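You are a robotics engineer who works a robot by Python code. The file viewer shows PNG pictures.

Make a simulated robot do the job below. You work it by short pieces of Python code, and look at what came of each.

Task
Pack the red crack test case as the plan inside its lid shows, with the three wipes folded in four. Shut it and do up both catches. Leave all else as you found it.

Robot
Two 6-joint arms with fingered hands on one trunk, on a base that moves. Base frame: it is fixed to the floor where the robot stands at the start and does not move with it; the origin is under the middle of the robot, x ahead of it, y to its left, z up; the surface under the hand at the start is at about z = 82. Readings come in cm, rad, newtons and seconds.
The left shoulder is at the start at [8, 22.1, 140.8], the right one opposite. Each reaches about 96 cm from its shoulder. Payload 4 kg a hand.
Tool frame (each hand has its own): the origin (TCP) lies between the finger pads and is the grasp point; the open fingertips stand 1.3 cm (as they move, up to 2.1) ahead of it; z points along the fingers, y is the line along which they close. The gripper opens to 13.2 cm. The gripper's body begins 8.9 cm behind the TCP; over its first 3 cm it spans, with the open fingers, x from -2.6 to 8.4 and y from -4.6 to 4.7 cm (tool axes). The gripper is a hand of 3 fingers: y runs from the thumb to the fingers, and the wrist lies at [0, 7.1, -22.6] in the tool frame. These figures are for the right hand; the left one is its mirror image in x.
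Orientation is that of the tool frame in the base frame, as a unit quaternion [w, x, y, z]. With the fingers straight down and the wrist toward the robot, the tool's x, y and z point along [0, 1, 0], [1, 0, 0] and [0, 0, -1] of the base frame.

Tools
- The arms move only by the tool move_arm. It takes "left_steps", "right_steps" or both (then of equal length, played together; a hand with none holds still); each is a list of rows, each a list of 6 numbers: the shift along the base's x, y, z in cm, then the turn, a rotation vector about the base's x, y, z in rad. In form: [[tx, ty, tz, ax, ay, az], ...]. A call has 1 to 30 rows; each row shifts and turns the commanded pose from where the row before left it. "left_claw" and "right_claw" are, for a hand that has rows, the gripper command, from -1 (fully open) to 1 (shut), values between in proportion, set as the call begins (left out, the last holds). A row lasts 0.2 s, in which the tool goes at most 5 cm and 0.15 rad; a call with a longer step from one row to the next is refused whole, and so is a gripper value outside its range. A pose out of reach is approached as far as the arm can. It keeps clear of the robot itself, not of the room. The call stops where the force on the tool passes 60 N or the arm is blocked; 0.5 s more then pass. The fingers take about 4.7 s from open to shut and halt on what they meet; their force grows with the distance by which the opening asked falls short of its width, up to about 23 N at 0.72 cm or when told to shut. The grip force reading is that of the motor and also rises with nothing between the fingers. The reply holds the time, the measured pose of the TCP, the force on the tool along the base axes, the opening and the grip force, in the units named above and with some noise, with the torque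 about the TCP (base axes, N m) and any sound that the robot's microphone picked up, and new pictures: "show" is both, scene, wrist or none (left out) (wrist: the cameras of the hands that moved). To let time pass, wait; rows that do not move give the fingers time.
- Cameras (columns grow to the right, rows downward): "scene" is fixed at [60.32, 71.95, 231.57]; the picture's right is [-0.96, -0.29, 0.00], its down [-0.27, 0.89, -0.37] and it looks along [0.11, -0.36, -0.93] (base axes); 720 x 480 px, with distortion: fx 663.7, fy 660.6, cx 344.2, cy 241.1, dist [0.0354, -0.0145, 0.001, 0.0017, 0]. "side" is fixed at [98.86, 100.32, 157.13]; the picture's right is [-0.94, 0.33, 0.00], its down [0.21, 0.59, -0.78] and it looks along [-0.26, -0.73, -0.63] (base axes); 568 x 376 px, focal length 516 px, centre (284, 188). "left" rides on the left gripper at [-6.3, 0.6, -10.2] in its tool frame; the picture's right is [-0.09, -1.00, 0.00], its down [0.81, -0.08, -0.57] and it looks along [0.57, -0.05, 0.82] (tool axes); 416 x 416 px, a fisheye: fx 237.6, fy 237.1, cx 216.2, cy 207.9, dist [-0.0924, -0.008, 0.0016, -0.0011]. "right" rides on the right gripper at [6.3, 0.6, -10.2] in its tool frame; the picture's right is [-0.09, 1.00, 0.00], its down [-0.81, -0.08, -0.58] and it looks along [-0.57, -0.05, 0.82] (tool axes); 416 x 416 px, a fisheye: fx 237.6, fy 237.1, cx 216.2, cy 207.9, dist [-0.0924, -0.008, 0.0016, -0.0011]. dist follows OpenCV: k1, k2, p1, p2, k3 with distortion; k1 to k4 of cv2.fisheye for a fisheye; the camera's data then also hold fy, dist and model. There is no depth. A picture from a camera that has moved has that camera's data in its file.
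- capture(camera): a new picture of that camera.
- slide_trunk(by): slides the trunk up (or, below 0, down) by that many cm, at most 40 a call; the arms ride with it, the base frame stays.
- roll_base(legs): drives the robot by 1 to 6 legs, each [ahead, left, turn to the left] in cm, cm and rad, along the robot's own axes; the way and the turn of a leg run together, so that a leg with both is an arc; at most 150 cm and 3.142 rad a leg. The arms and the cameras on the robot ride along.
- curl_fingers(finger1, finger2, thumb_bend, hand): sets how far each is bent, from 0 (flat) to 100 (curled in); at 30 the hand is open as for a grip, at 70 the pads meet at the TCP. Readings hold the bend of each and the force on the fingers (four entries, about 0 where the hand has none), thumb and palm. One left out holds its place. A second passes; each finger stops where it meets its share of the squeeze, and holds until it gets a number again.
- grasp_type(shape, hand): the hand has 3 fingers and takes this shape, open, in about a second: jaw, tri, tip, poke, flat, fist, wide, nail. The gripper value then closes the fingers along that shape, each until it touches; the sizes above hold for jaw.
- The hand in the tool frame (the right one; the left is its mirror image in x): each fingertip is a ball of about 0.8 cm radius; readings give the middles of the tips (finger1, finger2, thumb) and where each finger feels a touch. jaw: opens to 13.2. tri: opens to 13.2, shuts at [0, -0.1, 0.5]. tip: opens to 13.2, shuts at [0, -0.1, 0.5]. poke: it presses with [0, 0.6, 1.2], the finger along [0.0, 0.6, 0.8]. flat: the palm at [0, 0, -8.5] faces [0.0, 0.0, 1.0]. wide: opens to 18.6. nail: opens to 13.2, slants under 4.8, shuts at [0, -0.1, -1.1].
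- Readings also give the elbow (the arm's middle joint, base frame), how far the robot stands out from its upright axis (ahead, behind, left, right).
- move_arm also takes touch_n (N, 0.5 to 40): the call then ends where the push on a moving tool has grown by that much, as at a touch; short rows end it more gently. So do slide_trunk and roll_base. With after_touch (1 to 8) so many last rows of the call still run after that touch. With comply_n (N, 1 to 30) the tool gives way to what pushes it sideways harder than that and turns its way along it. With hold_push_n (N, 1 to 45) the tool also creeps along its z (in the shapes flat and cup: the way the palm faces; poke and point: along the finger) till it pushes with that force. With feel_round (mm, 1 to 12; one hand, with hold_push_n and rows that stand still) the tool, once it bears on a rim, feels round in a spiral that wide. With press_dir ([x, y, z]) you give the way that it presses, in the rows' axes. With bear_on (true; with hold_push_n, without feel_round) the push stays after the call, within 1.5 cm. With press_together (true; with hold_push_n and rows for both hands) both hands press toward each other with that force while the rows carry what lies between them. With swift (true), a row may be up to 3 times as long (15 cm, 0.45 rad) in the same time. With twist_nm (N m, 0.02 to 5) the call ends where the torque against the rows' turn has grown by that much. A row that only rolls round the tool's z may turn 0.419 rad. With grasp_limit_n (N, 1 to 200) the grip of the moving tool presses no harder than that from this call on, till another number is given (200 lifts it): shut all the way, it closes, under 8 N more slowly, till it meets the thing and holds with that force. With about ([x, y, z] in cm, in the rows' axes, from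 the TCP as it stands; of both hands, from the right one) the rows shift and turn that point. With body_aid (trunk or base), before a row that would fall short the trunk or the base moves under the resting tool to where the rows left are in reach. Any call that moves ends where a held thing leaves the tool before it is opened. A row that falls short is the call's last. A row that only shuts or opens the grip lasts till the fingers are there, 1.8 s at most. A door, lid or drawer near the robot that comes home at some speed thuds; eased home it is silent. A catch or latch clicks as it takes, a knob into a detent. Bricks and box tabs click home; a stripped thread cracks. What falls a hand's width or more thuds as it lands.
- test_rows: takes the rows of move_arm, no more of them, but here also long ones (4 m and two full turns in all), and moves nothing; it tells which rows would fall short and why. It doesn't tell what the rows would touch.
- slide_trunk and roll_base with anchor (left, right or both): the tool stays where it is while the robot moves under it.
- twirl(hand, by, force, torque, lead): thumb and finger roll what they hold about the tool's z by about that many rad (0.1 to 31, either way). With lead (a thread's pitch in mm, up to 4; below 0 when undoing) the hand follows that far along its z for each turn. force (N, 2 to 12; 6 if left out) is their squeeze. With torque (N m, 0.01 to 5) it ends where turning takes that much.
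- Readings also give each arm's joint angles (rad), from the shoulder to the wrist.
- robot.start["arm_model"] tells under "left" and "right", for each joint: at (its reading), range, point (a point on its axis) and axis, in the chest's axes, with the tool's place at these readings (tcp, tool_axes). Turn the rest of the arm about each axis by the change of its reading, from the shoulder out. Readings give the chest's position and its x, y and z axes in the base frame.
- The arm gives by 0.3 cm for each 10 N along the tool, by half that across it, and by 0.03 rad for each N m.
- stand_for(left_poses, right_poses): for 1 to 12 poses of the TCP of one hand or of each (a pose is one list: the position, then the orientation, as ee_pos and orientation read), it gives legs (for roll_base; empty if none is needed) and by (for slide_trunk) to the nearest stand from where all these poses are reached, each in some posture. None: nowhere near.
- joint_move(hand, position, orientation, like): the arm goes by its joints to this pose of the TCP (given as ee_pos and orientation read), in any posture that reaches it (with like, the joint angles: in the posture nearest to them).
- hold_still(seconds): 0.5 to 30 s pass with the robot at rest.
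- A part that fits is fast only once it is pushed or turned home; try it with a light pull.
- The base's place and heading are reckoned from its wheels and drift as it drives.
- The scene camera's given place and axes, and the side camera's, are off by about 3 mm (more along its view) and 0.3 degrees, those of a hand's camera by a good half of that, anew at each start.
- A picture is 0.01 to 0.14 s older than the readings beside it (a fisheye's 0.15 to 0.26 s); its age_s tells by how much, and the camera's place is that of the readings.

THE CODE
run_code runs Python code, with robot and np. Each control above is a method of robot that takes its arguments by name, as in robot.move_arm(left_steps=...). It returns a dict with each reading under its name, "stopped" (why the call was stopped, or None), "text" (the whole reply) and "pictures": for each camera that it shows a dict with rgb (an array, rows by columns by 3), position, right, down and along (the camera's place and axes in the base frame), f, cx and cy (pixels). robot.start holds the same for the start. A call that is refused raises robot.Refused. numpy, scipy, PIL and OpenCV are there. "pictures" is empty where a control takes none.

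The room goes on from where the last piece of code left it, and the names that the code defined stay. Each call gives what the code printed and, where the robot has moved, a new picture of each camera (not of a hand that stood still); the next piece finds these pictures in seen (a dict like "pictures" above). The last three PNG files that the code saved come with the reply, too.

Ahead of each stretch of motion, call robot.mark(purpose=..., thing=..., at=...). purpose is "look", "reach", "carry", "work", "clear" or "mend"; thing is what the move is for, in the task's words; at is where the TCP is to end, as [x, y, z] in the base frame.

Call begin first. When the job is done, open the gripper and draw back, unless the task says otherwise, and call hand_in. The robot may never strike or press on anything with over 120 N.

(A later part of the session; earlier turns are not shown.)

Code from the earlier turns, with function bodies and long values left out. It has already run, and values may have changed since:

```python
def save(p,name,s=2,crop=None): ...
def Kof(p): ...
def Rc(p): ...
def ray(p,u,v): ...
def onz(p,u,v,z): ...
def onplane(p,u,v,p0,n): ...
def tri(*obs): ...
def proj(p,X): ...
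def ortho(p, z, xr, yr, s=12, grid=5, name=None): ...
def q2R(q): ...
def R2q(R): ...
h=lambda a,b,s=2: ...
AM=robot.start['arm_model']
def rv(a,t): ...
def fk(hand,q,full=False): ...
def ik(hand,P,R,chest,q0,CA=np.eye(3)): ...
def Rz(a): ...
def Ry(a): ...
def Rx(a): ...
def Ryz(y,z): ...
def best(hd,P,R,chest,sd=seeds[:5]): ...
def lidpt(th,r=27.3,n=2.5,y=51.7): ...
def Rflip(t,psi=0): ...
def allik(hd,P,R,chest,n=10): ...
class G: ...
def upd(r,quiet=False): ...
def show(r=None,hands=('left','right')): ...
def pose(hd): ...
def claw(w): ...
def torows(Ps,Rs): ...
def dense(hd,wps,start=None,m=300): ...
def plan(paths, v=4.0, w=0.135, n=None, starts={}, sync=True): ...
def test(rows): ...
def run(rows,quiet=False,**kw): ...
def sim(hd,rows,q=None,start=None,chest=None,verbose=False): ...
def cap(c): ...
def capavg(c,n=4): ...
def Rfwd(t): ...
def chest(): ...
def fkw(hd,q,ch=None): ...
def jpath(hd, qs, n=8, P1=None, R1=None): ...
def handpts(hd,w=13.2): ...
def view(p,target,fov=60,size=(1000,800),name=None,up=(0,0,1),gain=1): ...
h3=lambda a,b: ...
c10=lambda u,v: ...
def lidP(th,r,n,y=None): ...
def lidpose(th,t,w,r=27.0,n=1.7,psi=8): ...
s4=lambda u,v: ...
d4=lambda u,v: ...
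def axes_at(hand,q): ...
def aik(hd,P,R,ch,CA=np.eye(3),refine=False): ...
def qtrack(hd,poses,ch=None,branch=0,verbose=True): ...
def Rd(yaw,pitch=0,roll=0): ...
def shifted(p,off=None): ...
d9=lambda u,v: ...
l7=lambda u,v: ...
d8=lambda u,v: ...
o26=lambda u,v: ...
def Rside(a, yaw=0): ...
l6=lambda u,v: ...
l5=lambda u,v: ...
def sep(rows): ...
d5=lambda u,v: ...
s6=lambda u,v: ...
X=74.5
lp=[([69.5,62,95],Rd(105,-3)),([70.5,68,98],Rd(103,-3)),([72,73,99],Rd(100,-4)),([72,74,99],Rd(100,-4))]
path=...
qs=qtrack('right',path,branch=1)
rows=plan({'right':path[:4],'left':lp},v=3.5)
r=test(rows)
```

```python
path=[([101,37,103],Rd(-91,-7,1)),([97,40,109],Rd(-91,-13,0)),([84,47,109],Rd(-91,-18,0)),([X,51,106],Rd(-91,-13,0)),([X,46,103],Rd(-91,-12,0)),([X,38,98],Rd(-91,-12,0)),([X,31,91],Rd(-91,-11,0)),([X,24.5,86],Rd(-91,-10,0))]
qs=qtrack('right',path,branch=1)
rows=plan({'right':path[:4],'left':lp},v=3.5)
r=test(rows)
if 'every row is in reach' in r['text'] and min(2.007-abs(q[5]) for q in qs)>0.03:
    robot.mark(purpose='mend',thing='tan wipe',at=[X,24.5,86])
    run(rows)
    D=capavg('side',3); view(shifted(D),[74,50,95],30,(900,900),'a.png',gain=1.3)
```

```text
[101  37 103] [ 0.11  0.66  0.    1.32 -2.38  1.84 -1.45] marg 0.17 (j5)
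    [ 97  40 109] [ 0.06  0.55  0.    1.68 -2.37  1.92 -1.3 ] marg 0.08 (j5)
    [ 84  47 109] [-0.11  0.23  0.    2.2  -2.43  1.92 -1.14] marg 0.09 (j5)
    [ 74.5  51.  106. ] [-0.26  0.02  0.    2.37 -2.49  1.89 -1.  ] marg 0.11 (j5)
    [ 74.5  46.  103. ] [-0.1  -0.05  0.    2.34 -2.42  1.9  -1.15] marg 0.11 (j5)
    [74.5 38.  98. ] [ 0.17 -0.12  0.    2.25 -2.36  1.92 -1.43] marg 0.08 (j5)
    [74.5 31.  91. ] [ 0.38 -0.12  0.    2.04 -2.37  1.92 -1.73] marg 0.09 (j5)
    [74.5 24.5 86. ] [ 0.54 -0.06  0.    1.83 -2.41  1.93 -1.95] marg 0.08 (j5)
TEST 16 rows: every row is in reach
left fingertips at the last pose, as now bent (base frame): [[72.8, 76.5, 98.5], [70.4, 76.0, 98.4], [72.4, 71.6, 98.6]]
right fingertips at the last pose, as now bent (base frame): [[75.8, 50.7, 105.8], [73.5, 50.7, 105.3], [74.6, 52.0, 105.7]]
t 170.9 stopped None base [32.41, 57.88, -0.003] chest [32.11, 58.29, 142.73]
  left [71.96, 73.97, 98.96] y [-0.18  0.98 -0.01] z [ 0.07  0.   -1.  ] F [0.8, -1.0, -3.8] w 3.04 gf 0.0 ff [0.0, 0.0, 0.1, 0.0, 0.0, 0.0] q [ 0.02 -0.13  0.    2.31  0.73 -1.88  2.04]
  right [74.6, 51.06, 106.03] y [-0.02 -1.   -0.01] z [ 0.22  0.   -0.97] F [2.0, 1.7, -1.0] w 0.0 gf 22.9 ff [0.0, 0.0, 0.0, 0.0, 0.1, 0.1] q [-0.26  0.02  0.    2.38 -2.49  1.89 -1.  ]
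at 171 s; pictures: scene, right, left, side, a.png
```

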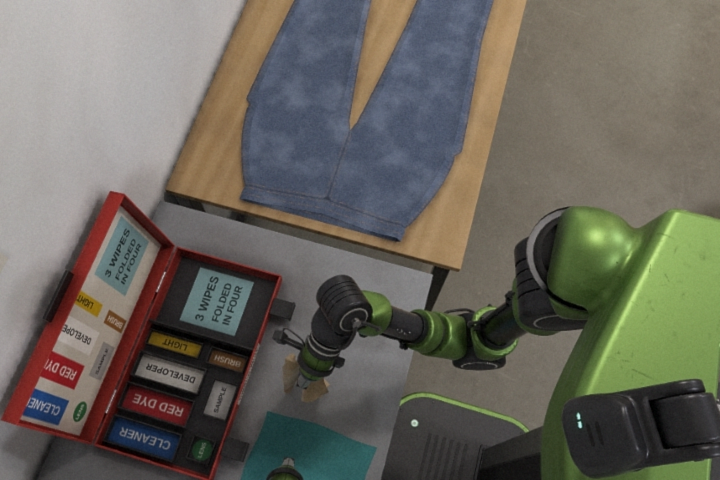

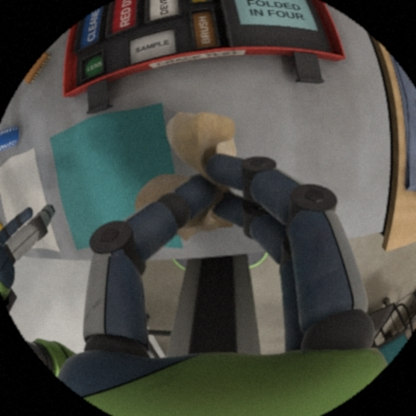

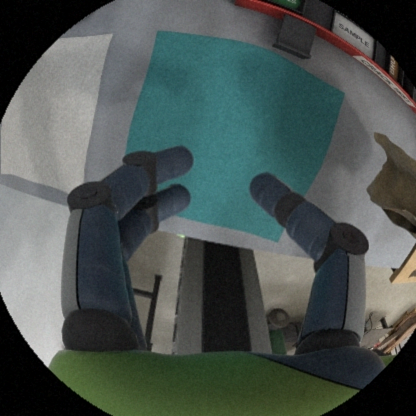

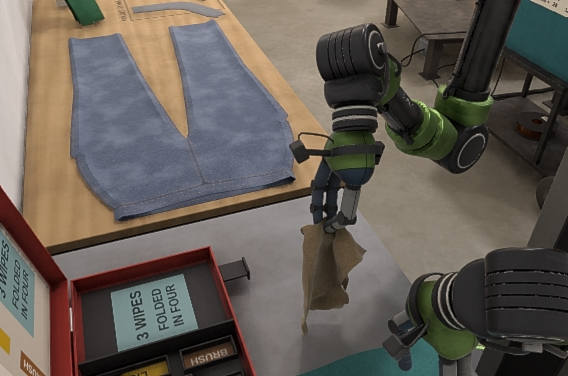

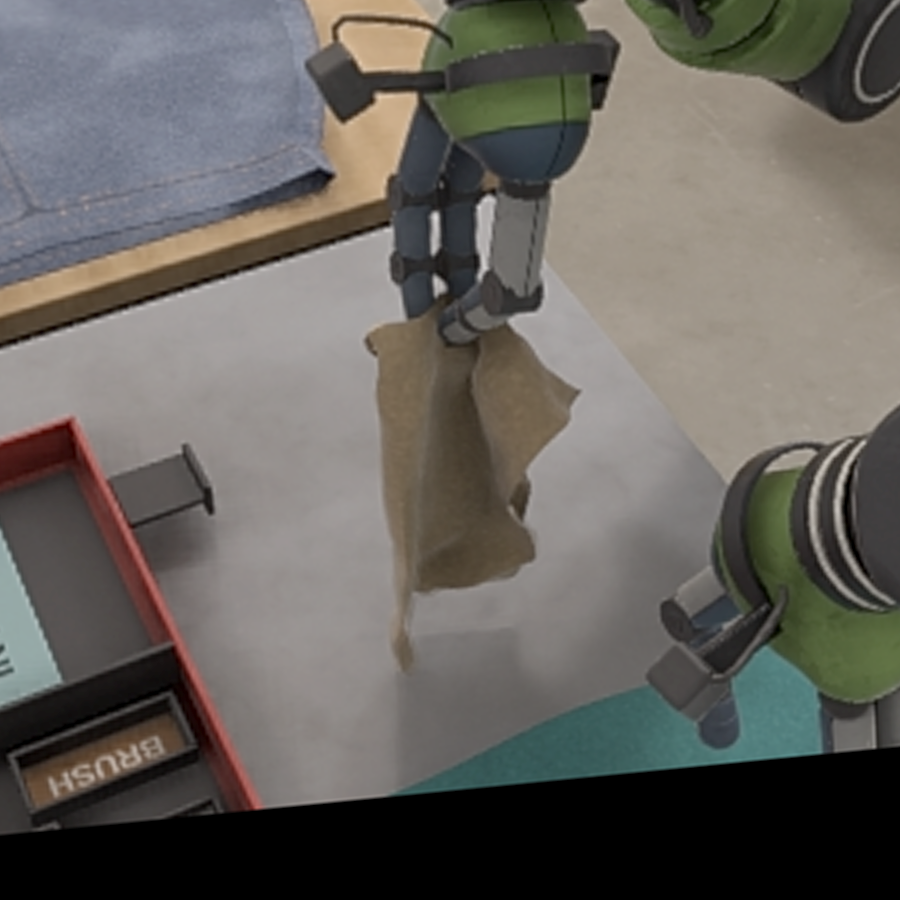

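```python
p2=[([X,49.3,104.4],Rd(-91,-12,0)),([X,43.5,103.1],Rd(-91,-12,0)),([X,37.5,100.3],Rd(-91,-12,0)),([X,30,92.8],Rd(-91,-11,0)),([X,26,85.5],Rd(-91,-9,0))]
rows=plan({'right':p2},v=2.5)
r=test(rows)
if 'every row is in reach' in r['text']:
    run(rows)
    D=capavg('side',3); S=capavg('scene',3); Rc_=capavg('right',3)
    view(shifted(D),[74,38,83],26,(900,900),'a.png',gain=1.3)
    ortho(shifted(S),82.5,(58,90),(16,60),20,5,'b.png'); save(Rc_,'c.png',2)
```

```text
TEST 15 rows: every row is in reach
right fingertips at the last pose, as now bent (base frame): [[75.7, 25.7, 85.2], [73.3, 25.6, 84.8], [74.5, 26.9, 85.2]]
t 174.6 stopped None base [32.41, 57.88, -0.003] chest [32.1, 58.22, 142.73]
  left [71.95, 73.91, 98.97] y [-0.18  0.98 -0.01] z [ 0.07  0.   -1.  ] F [0.7, -0.8, -3.7] w 3.04 gf 0.0 ff [0.1, 0.0, 0.0, 0.1, 0.0, 0.1] q [ 0.02 -0.13  0.    2.31  0.73 -1.88  2.04]
  right [74.44, 25.95, 85.5] y [-0.01 -1.   -0.  ] z [ 0.16  0.   -0.99] F [2.2, 2.2, -1.0] w 0.0 gf 23.7 ff [0.0, 0.0, 0.1, 0.0, 0.1, 0.0] q [ 0.51 -0.08  0.    1.84 -2.41  1.92 -1.93]
at 175 s; pictures: scene, right, side, a.png, b.png, c.png
```

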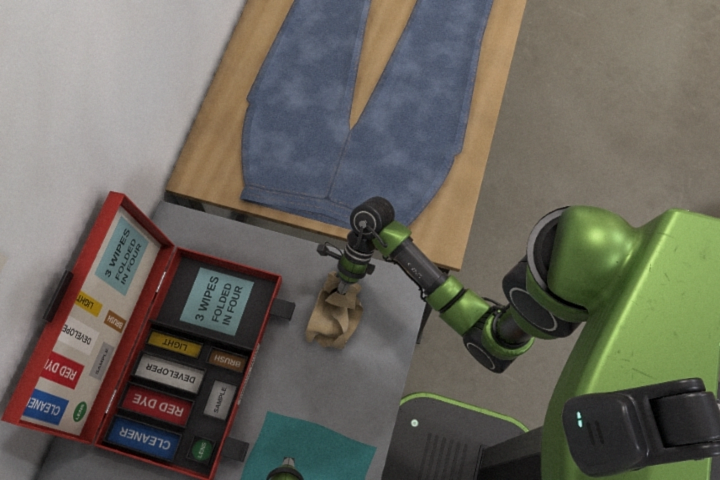

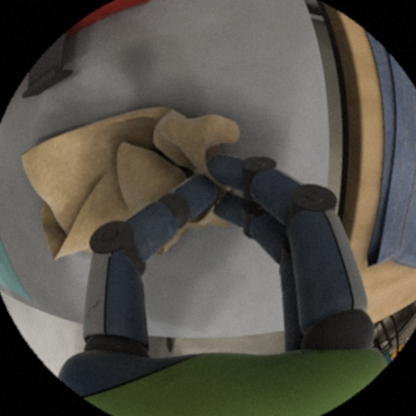

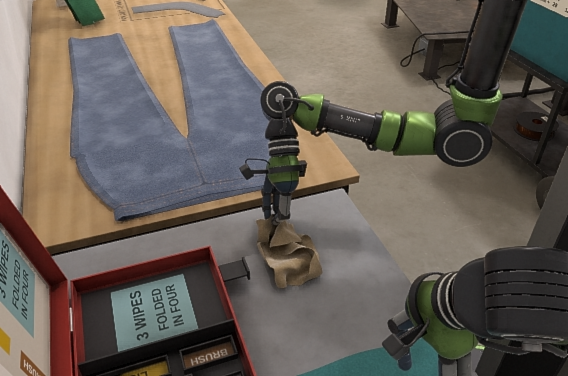

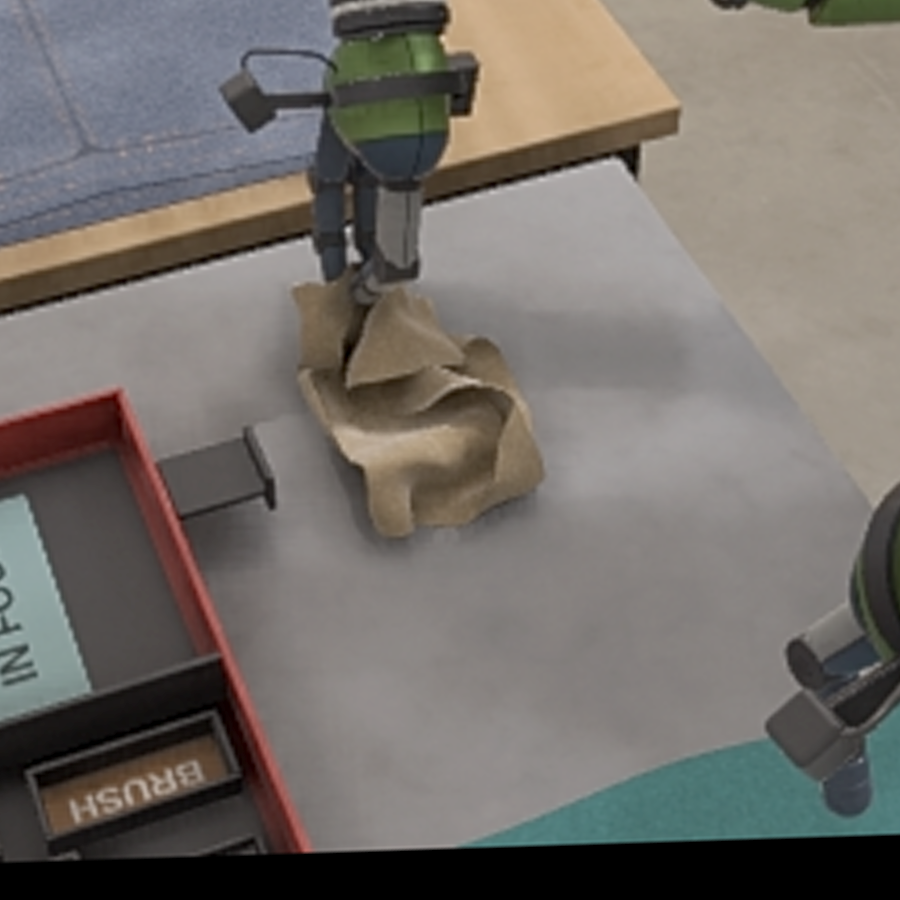

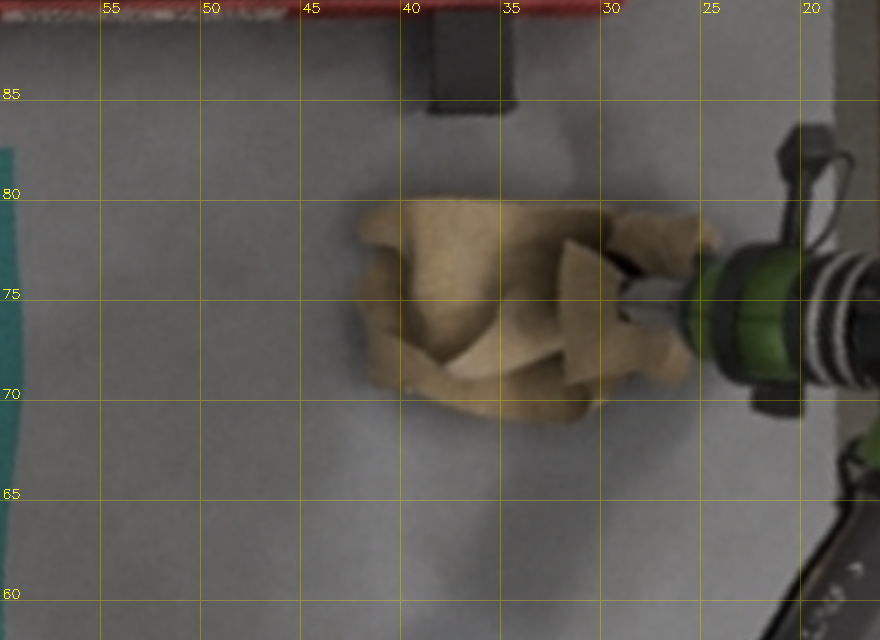

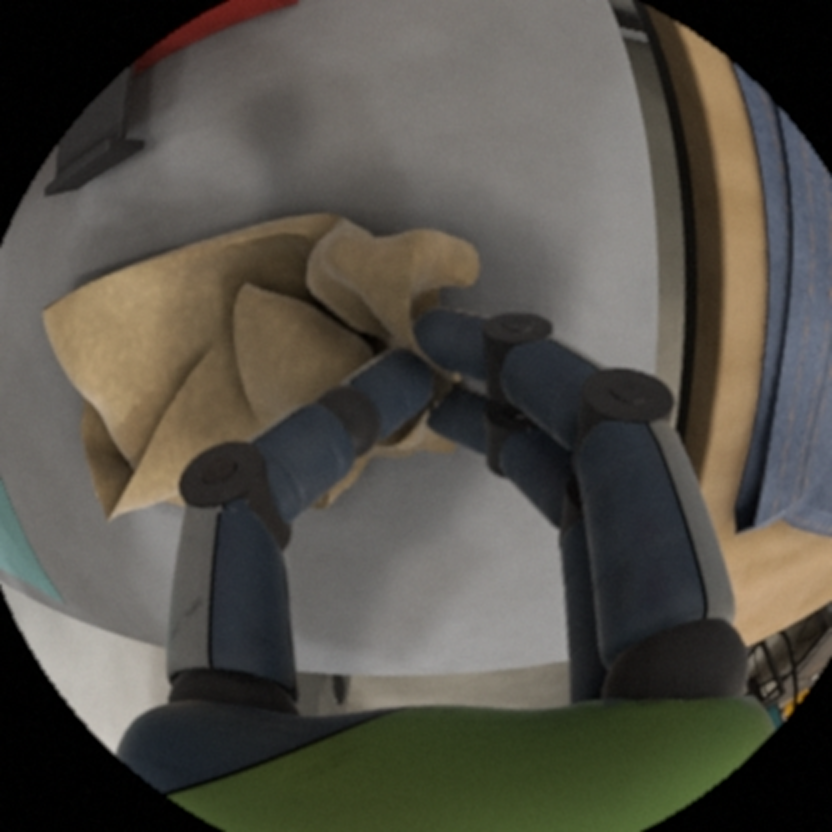

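```python
print(G.last['text'])
```

```text
clock: 174.6
left_ee_pos: [71.95, 73.91, 98.97]
left_orientation: [0.034, -0.089, 0.995, -0.003]
left_contact_force: [0.7, -0.8, -3.7]
left_moment: [0.07, 0.16, -0.26]
left_gripper_width: 3.04
left_gripper_force: 0.0
left_shape: tip
left_bend: [61.0, 61.0, 61.0]
left_finger forces: [0.1, 0.0, 0.0, 0.1, 0.0, 0.1]
left_fingertips: [[-1.15, 2.3, 0.47], [1.23, 2.23, 0.56], [-0.02, -2.35, 0.36]]
left_joint angles: [0.023, -0.133, 0.0, 2.311, 0.731, -1.88, 2.042]
left_elbow: [38.7, 80.3, 105.1]
right_ee_pos: [74.44, 25.95, 85.5]
right_orientation: [-0.001, 0.997, -0.005, 0.081]
right_contact_force: [2.2, 2.2, -1.0]
right_moment: [-0.29, 0.31, 0.01]
right_gripper_width: 0.0
right_gripper_force: 23.7
right_shape: tip
right_bend: [72.0, 72.0, 69.0]
right_finger forces: [0.0, 0.0, 0.1, 0.0, 0.1, 0.0]
right_fingertips: [[1.15, 0.31, 0.49], [-1.23, 0.26, 0.44], [-0.06, -0.83, 0.28]]
right_joint angles: [0.51, -0.075, 0.0, 1.838, -2.414, 1.918, -1.93]
right_elbow: [40.7, 35.7, 105.1]
right joints allow a turn about the tool's z of: [1.571, -0.175]
trunk travel left (down, up): [-68.0, 16.0]
robot x, y, heading: [32.41, 57.88, -0.003]
stands out: [50.0, 29.0, 29.0, 46.0]
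chest position: [32.1, 58.22, 142.73]
chest axes: [[1.0, -0.0019, -0.0014], [0.0019, 1.0, 0.0003], [0.0014, -0.0003, 1.0]]
at 175 s; pictures: none, as the robot has not moved
```

```python
robot.mark(purpose='mend',thing='tan wipe',at=[X,42,106])
r=upd(robot.curl_fingers(finger2=48,hand='right'))
print(r['right_fingertips'],r['right_bend'])
p3=[([X,31,95],Rd(-105,-10,0)),([X,40,104],Rd(-122,-11,0)),([X,44,106.5],Rd(-130,-11,0))]
qtrack('right',p3,branch=1)
Rc_=capavg('right',3); save(Rc_,'c.png',2)
```

```text
t 176.0 stopped None base [32.41, 57.88, -0.003] chest [32.09, 58.23, 142.73]
  left [71.95, 73.92, 98.97] y [-0.18  0.98 -0.01] z [ 0.07  0.   -1.  ] F [0.7, -0.8, -3.6] w 3.04 gf 0.1 ff [0.0, 0.0, 0.0, 0.1, 0.0, 0.0] q [ 0.02 -0.13  0.    2.31  0.73 -1.88  2.04]
  right [74.43, 25.96, 85.49] y [-0.01 -1.   -0.  ] z [ 0.16 -0.   -0.99] F [2.5, 2.4, -0.8] w 0.06 gf 0.0 ff [0.1, 0.1, 0.0, 0.0, 0.1, 0.1] q [ 0.51 -0.08  0.    1.84 -2.42  1.92 -1.93]
[[1.24, 0.56, 0.56], [-1.24, 4.17, 0.5], [0.0, -0.48, 0.19]] [71.0, 49.0, 73.0]
    [74.5 31.  95. ] [ 0.38 -0.12  0.    2.15 -2.34  1.86 -1.45] marg 0.15 (j5)
    [ 74.5  40.  104. ] [ 0.07 -0.12  0.    2.43 -2.52  1.71 -0.86] marg 0.13 (j3)
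    [ 74.5  44.  106.5] [-0.1  -0.09  0.    2.49 -2.69  1.67 -0.61] marg 0.08 (j3)
at 176 s; pictures: scene, side, c.png
```

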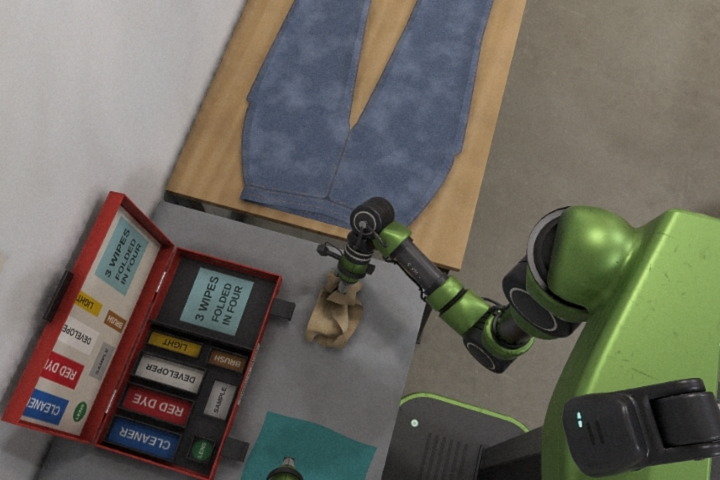

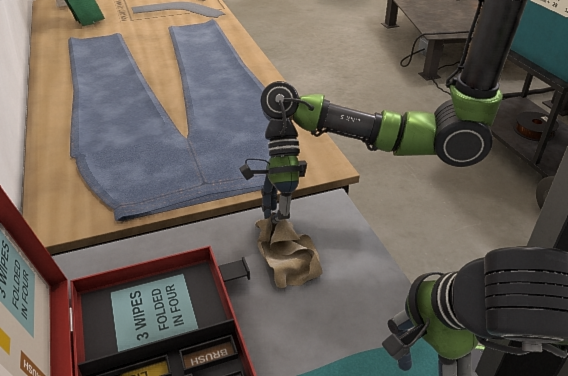

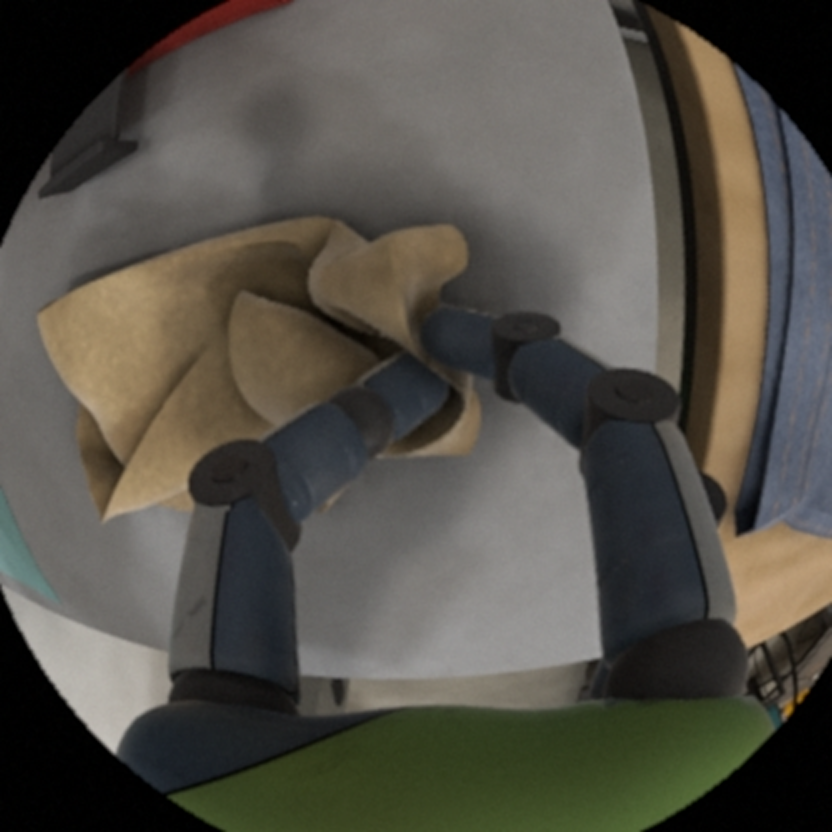

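```python
rows=plan({'right':p3},v=2.5)
r=test(rows)
if 'every row is in reach' in r['text']:
    run(rows); print(G.last['right_fingertips'])
    D=capavg('side',3); S=capavg('scene',3); Rc_=capavg('right',3)
    view(shifted(D),[74,42,94],28,(900,900),'a.png',gain=1.3)
    ortho(shifted(S),90,(58,90),(16,60),20,5,'b.png'); save(Rc_,'c.png',2)
```

```text
TEST 13 rows: every row is in reach
right fingertips at the last pose, as now bent (base frame): [[75.2, 42.9, 106.1], [71.1, 41.6, 105.3], [74.9, 44.4, 106.3]]
t 179.1 stopped None base [32.41, 57.88, -0.003] chest [32.09, 58.28, 142.73]
  left [71.96, 73.96, 98.96] y [-0.18  0.98 -0.01] z [ 0.07  0.   -1.  ] F [0.2, -0.9, -3.6] w 3.04 gf 0.1 ff [0.0, 0.0, 0.0, 0.0, 0.0, 0.0] q [ 0.02 -0.13  0.    2.31  0.73 -1.88  2.04]
  right [74.51, 44.02, 106.49] y [-0.63 -0.76 -0.13] z [ 0.19  0.01 -0.98] F [1.4, 0.5, -1.1] w 0.06 gf 0.1 ff [0.0, 0.0, 0.0, 0.1, 0.0, 0.1] q [-0.09 -0.1   0.    2.5  -2.68  1.67 -0.61]
[[1.14, 0.65, 0.46], [-1.23, 4.37, 0.53], [-0.05, -0.4, 0.22]]
at 181 s; pictures: scene, right, side, a.png, b.png, c.png
```

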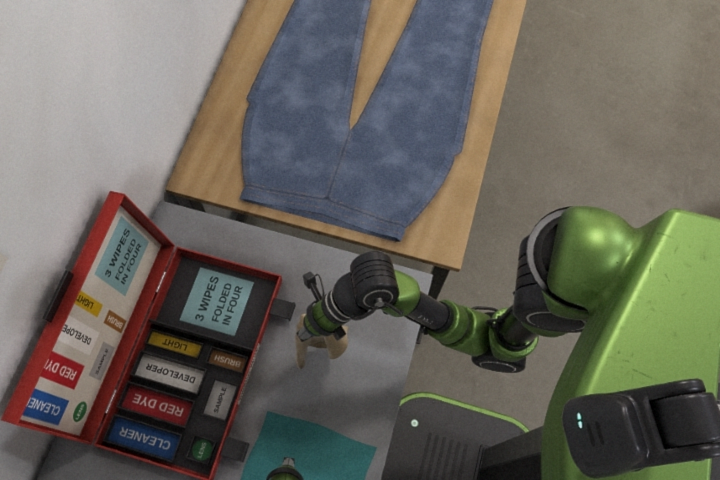

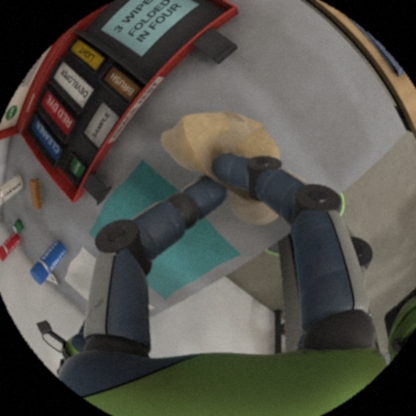

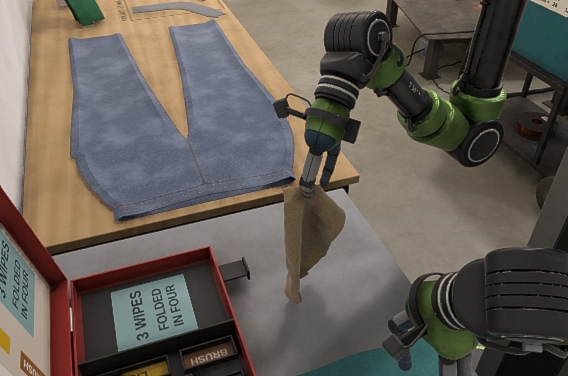

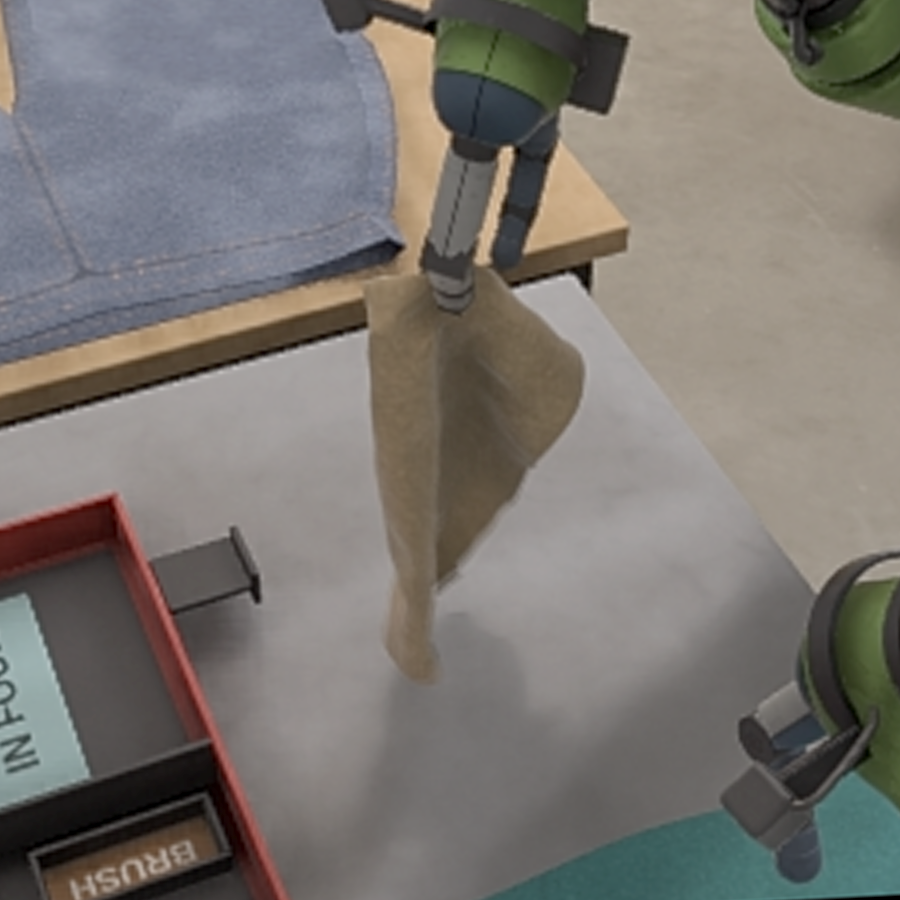

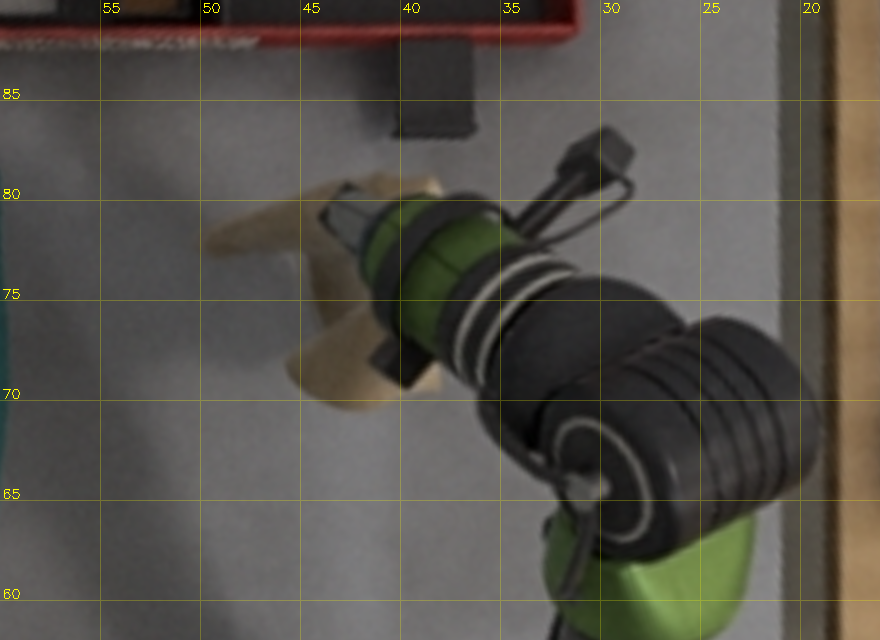

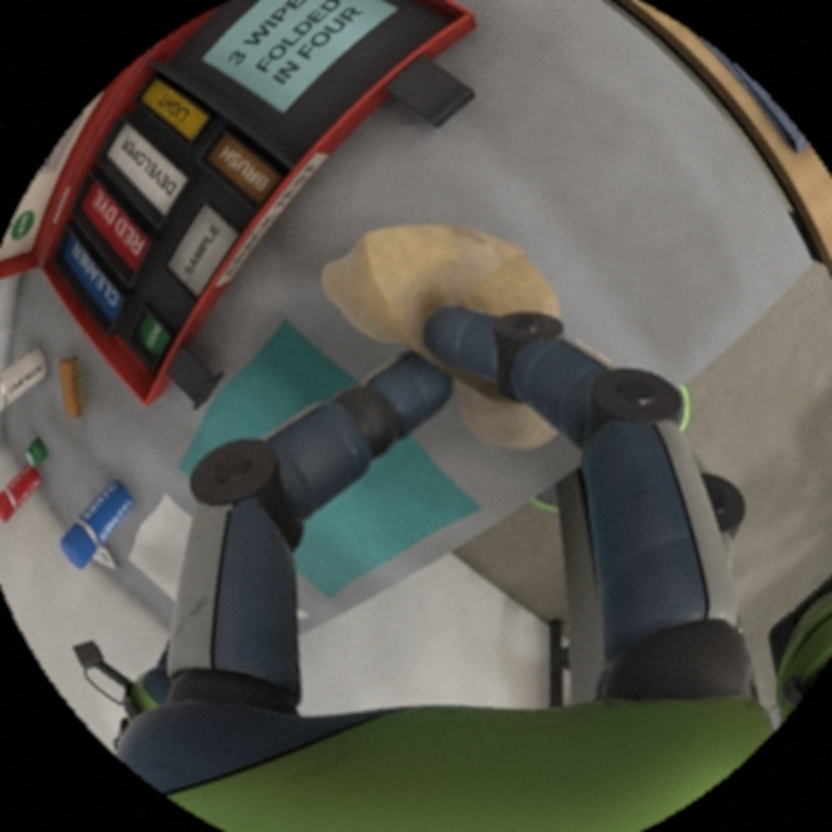

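```python
show()
D=capavg('side',5); Lc=capavg('left',4); S=capavg('scene',4)
vd=view(shifted(D),[74,44,94],24,(900,1000),'a.png',gain=1.3)
vl=view(Lc,[74,44,92],60,(900,900),'b.png',gain=1.5)
vs=view(shifted(S),[74,44,94],12,(900,900),'c.png',up=(1,0,0),gain=1.3)
```

```text
t 179.1 stopped None base [32.41, 57.88, -0.003] chest [32.09, 58.28, 142.73]
  left [71.96, 73.96, 98.96] y [-0.18  0.98 -0.01] z [ 0.07  0.   -1.  ] F [0.2, -0.9, -3.6] w 3.04 gf 0.1 ff [0.0, 0.0, 0.0, 0.0, 0.0, 0.0] q [ 0.02 -0.13  0.    2.31  0.73 -1.88  2.04]
  right [74.51, 44.02, 106.49] y [-0.63 -0.76 -0.13] z [ 0.19  0.01 -0.98] F [1.4, 0.5, -1.1] w 0.06 gf 0.1 ff [0.0, 0.0, 0.0, 0.1, 0.0, 0.1] q [-0.09 -0.1   0.    2.5  -2.68  1.67 -0.61]
at 181 s; pictures: a.png, b.png, c.png
```

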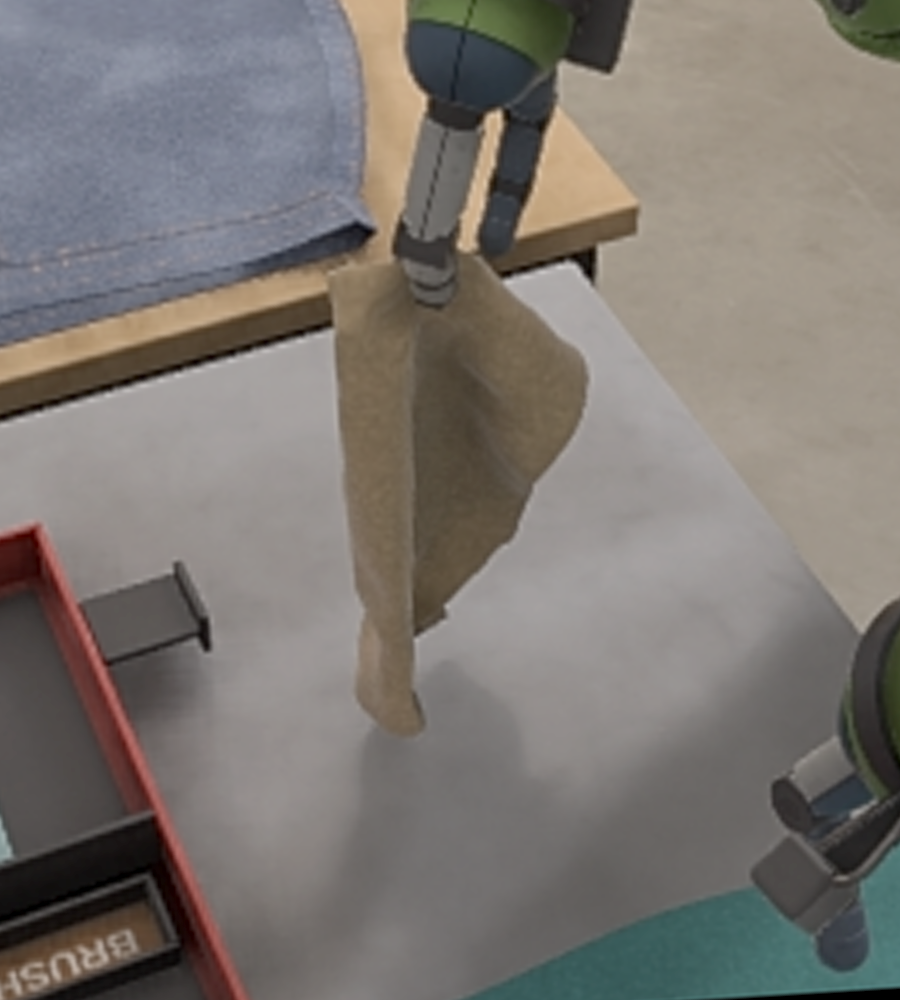

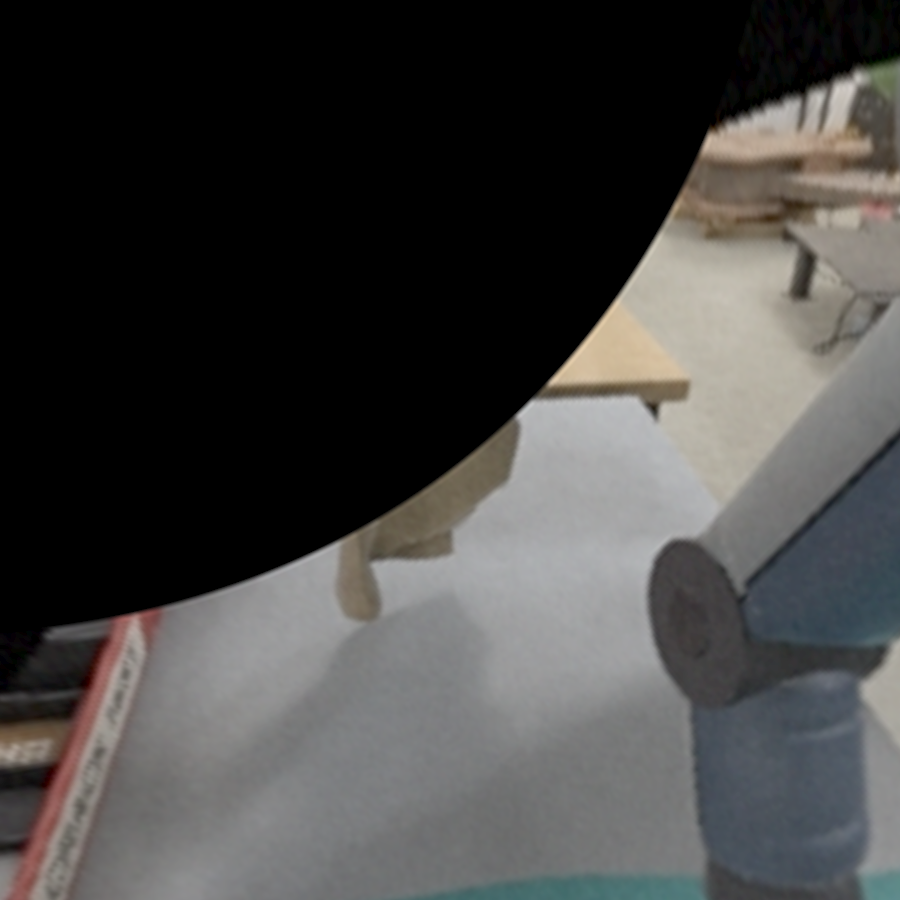

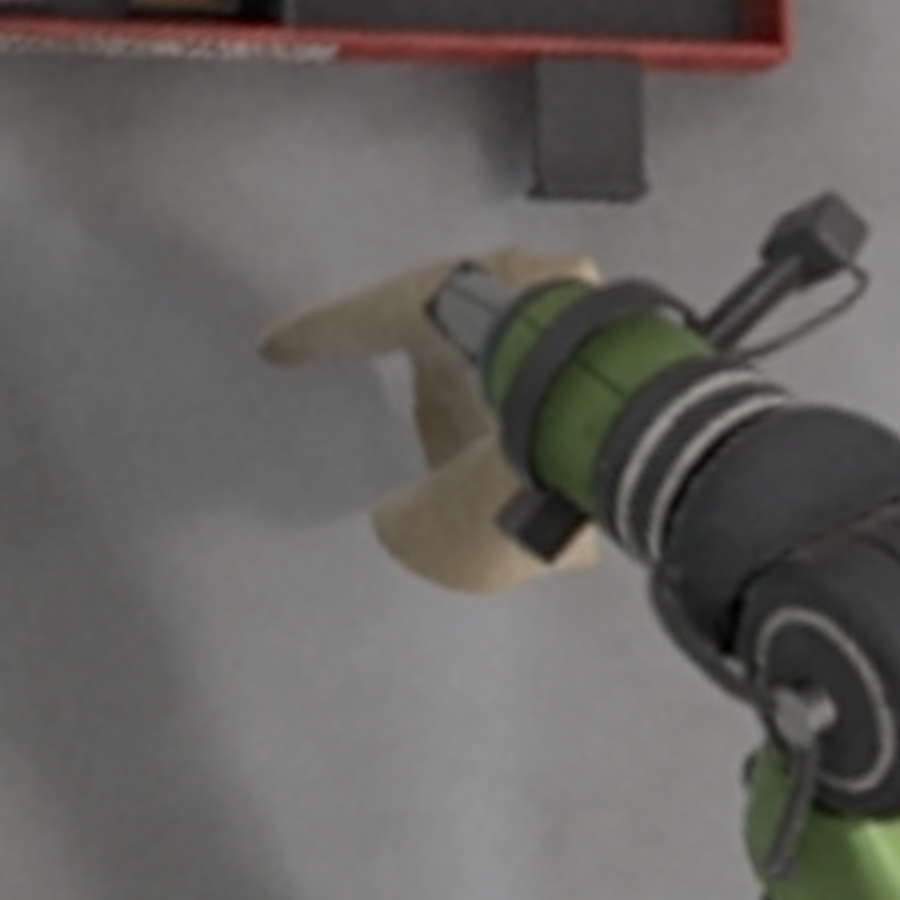

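```python
X=73.5
p4=[([X,38,106],Rd(-105,-12,-6)),([X,35,104.3],Rd(-88,-12,-16)),([X,40.5,101.3],Rd(-86,-10,-30)),([X,46.5,96.3],Rd(-86,-8,-45)),([X,50.5,90],Rd(-86,-5,-53)),([X,52,86],Rd(-86,-3,-53))]
qtrack('right',p4,branch=1); qtrack('right',p4,branch=0)
lp=[([72,80,100],Rd(98,-5)),([72,86,101],Rd(96,-6)),([72,90,101],Rd(95,-6))]
qtrack('left',lp)
for P,R in p4[-2:]: print((P+handpts('right',0)@R.T).round(1).tolist())
```

```text
[ 73.5  38.  106. ] [ 0.09 -0.04  0.    2.46 -2.47  1.99 -1.08] marg 0.02 (j5)
    [ 73.5  35.  104.3] [ 0.06 -0.01  0.    2.4  -2.6   2.19 -1.4 ] marg -0.18 (j5)
    [ 73.5  40.5 101.3] [-0.3  -0.02  0.    2.28 -2.98  2.12 -1.33] marg -0.11 (j4)
    [73.5 46.5 96.3] [-0.6   0.04  0.    1.98  3.02  2.02 -1.17] marg -0.16 (j4)
    [73.5 50.5 90. ] [-0.71  0.13  0.    1.64  2.95  1.9  -1.02] marg -0.08 (j4)
    [73.5 52.  86. ] [-0.73  0.17  0.    1.47  2.97  1.8  -0.96] marg -0.11 (j4)
    [ 73.5  38.  106. ] [ 0.09 -0.04  0.    2.46  0.67 -1.99  2.06] marg 0.02 (j5)
    [ 73.5  35.  104.3] [ 0.06 -0.01  0.    2.4   0.54 -2.19  1.74] marg -0.18 (j5)
    [ 73.5  40.5 101.3] [-0.3  -0.02  0.    2.28  0.17 -2.12  1.81] marg -0.11 (j5)
    [73.5 46.5 96.3] [-0.6   0.04  0.    1.98 -0.12 -2.02  1.97] marg -0.01 (j5)
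    [73.5 50.5 90. ] [-0.71  0.13  0.    1.64 -0.2  -1.9   2.12] marg 0.11 (j5)
    [73.5 52.  86. ] [-0.73  0.17  0.    1.47 -0.17 -1.8   2.19] marg 0.21 (j5)
    [ 72  80 100] [ 0.23 -0.09  0.    2.3   0.82 -2.03  1.9 ] marg -0.02 (j5)
    [ 72  86 101] [ 0.41 -0.03  0.    2.26  0.89 -2.17  1.78] marg -0.16 (j5)
    [ 72  90 101] [ 0.52  0.02  0.    2.21  0.92 -2.24  1.7 ] marg -0.23 (j5)
[[74.8, 49.8, 90.3], [72.4, 49.5, 90.3], [73.5, 50.7, 89.1], [73.5, 51.0, 96.0], [72.8, 56.4, 88.8], [81.0, 59.0, 96.4], [70.5, 54.6, 99.2], [69.8, 60.1, 91.7]]
[[74.8, 51.2, 86.3], [72.4, 51.0, 86.4], [73.5, 52.2, 85.1], [73.6, 52.5, 92.0], [73.0, 57.9, 84.8], [81.4, 60.3, 92.3], [70.8, 56.2, 95.2], [70.1, 61.7, 87.8]]
at 181 s; pictures: none, as the robot has not moved
```

```python
print(tri((S,461,270),(D,358,177)), tri((S,166,191),(D,24,246)))
X=73.5
p4=[([X,43.5,104.9],Rd(-133,-10,14)),([X,38.5,102],Rd(-135,-8,28)),([X,33.5,98.3],Rd(-135,-6,39)),([X,29.5,93.3],Rd(-135,-5,43)),([X,27,87.3],Rd(-135,-5,43))]
qs=qtrack('right',p4,branch=1)
for (P,R),q in zip(p4[-2:],qs[-2:]):
    print((P+handpts('right',0)@R.T).round(1).tolist()); print([x.round(1).tolist() for x in fkw('right',q)[2]])
```

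```text
(array([48.79, 13.06, 80.89]), [0.06, 0.06]) (array([123.05,  15.22,  84.51]), [0.09, 0.09])
    [ 73.5  43.5 104.9] [ 0.11 -0.18  0.    2.46 -2.4   1.55 -0.62] marg 0.11 (j3)
    [ 73.5  38.5 102. ] [ 0.44 -0.18  0.    2.27 -2.03  1.6  -0.75] marg 0.30 (j3)
    [73.5 33.5 98.3] [ 0.65 -0.11  0.    1.99 -1.81  1.71 -0.87] marg 0.29 (j5)
    [73.5 29.5 93.3] [ 0.75 -0.03  0.    1.74 -1.77  1.78 -1.01] marg 0.22 (j5)
    [73.5 27.  87.3] [ 0.8   0.02  0.    1.5  -1.81  1.79 -1.21] marg 0.22 (j5)
[[73.8, 28.8, 92.0], [72.1, 30.1, 93.0], [74.1, 30.2, 93.4], [70.0, 24.6, 93.8], [76.3, 28.9, 98.6], [78.1, 17.7, 96.6], [67.6, 22.6, 98.5], [74.1, 27.0, 103.4]]
[[39.5, 36.1, 153.1], [39.5, 36.1, 142.8], [41.4, 34.4, 105.1], [49.7, 26.6, 102.8], [66.6, 10.9, 105.9], [70.2, 16.7, 104.4]]
[[73.8, 26.3, 86.0], [72.1, 27.6, 87.0], [74.1, 27.7, 87.4], [70.0, 22.1, 87.8], [76.3, 26.4, 92.6], [78.1, 15.2, 90.6], [67.6, 20.1, 92.5], [74.1, 24.5, 97.4]]
[[39.5, 36.1, 153.1], [39.5, 36.1, 142.8], [42.9, 32.8, 105.4], [50.4, 25.1, 101.0], [66.6, 8.5, 99.9], [70.3, 14.2, 98.4]]
at 181 s; pictures: none, as the robot has not moved
```

```python
rows=plan({'right':p4},v=2.5,w=0.11)
r=test(rows)
def look(c=(73,40,83),xr=(56,90),yr=(16,60),hand='right',z=82.5,fov=26):
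    global D,S,Hc
    D=capavg('side',4); S=capavg('scene',4); Hc=capavg(hand,3)
    view(shifted(D),c,fov,(900,900),'a.png',gain=1.3)
    ortho(shifted(S),z,xr,yr,20,5,'b.png'); save(Hc,'c.png',2)
if 'every row is in reach' in r['text']:
    robot.mark(purpose='mend',thing='tan wipe',at=[X,27,87.3])
    run(rows); print(G.last['right_fingertips']); look()
```

```text
TEST 16 rows: every row is in reach
right fingertips at the last pose, as now bent (base frame): [[74.0, 26.4, 86.1], [69.6, 25.9, 85.1], [73.8, 27.3, 87.4]]
t 184.6 stopped None base [32.41, 57.88, -0.003] chest [32.09, 58.2, 142.73]
  left [71.95, 73.9, 98.97] y [-0.18  0.98 -0.01] z [ 0.07  0.   -1.  ] F [0.5, -1.0, -3.9] w 3.04 gf 0.0 ff [0.0, 0.1, 0.0, 0.0, 0.1, 0.1] q [ 0.02 -0.13  0.    2.31  0.73 -1.88  2.04]
  right [73.52, 26.94, 87.3] y [-0.71 -0.47 -0.53] z [ 0.09  0.68 -0.73] F [1.4, 2.5, 0.5] w 0.06 gf 0.1 ff [0.0, 0.0, 0.0, 0.0, 0.1, 0.0] q [ 0.81  0.02  0.    1.51 -1.81  1.8  -1.2 ]
[[1.23, 0.71, 0.57], [-1.23, 4.37, 0.53], [-0.02, -0.39, 0.14]]
at 185 s; pictures: scene, right, side, a.png, b.png, c.png
```

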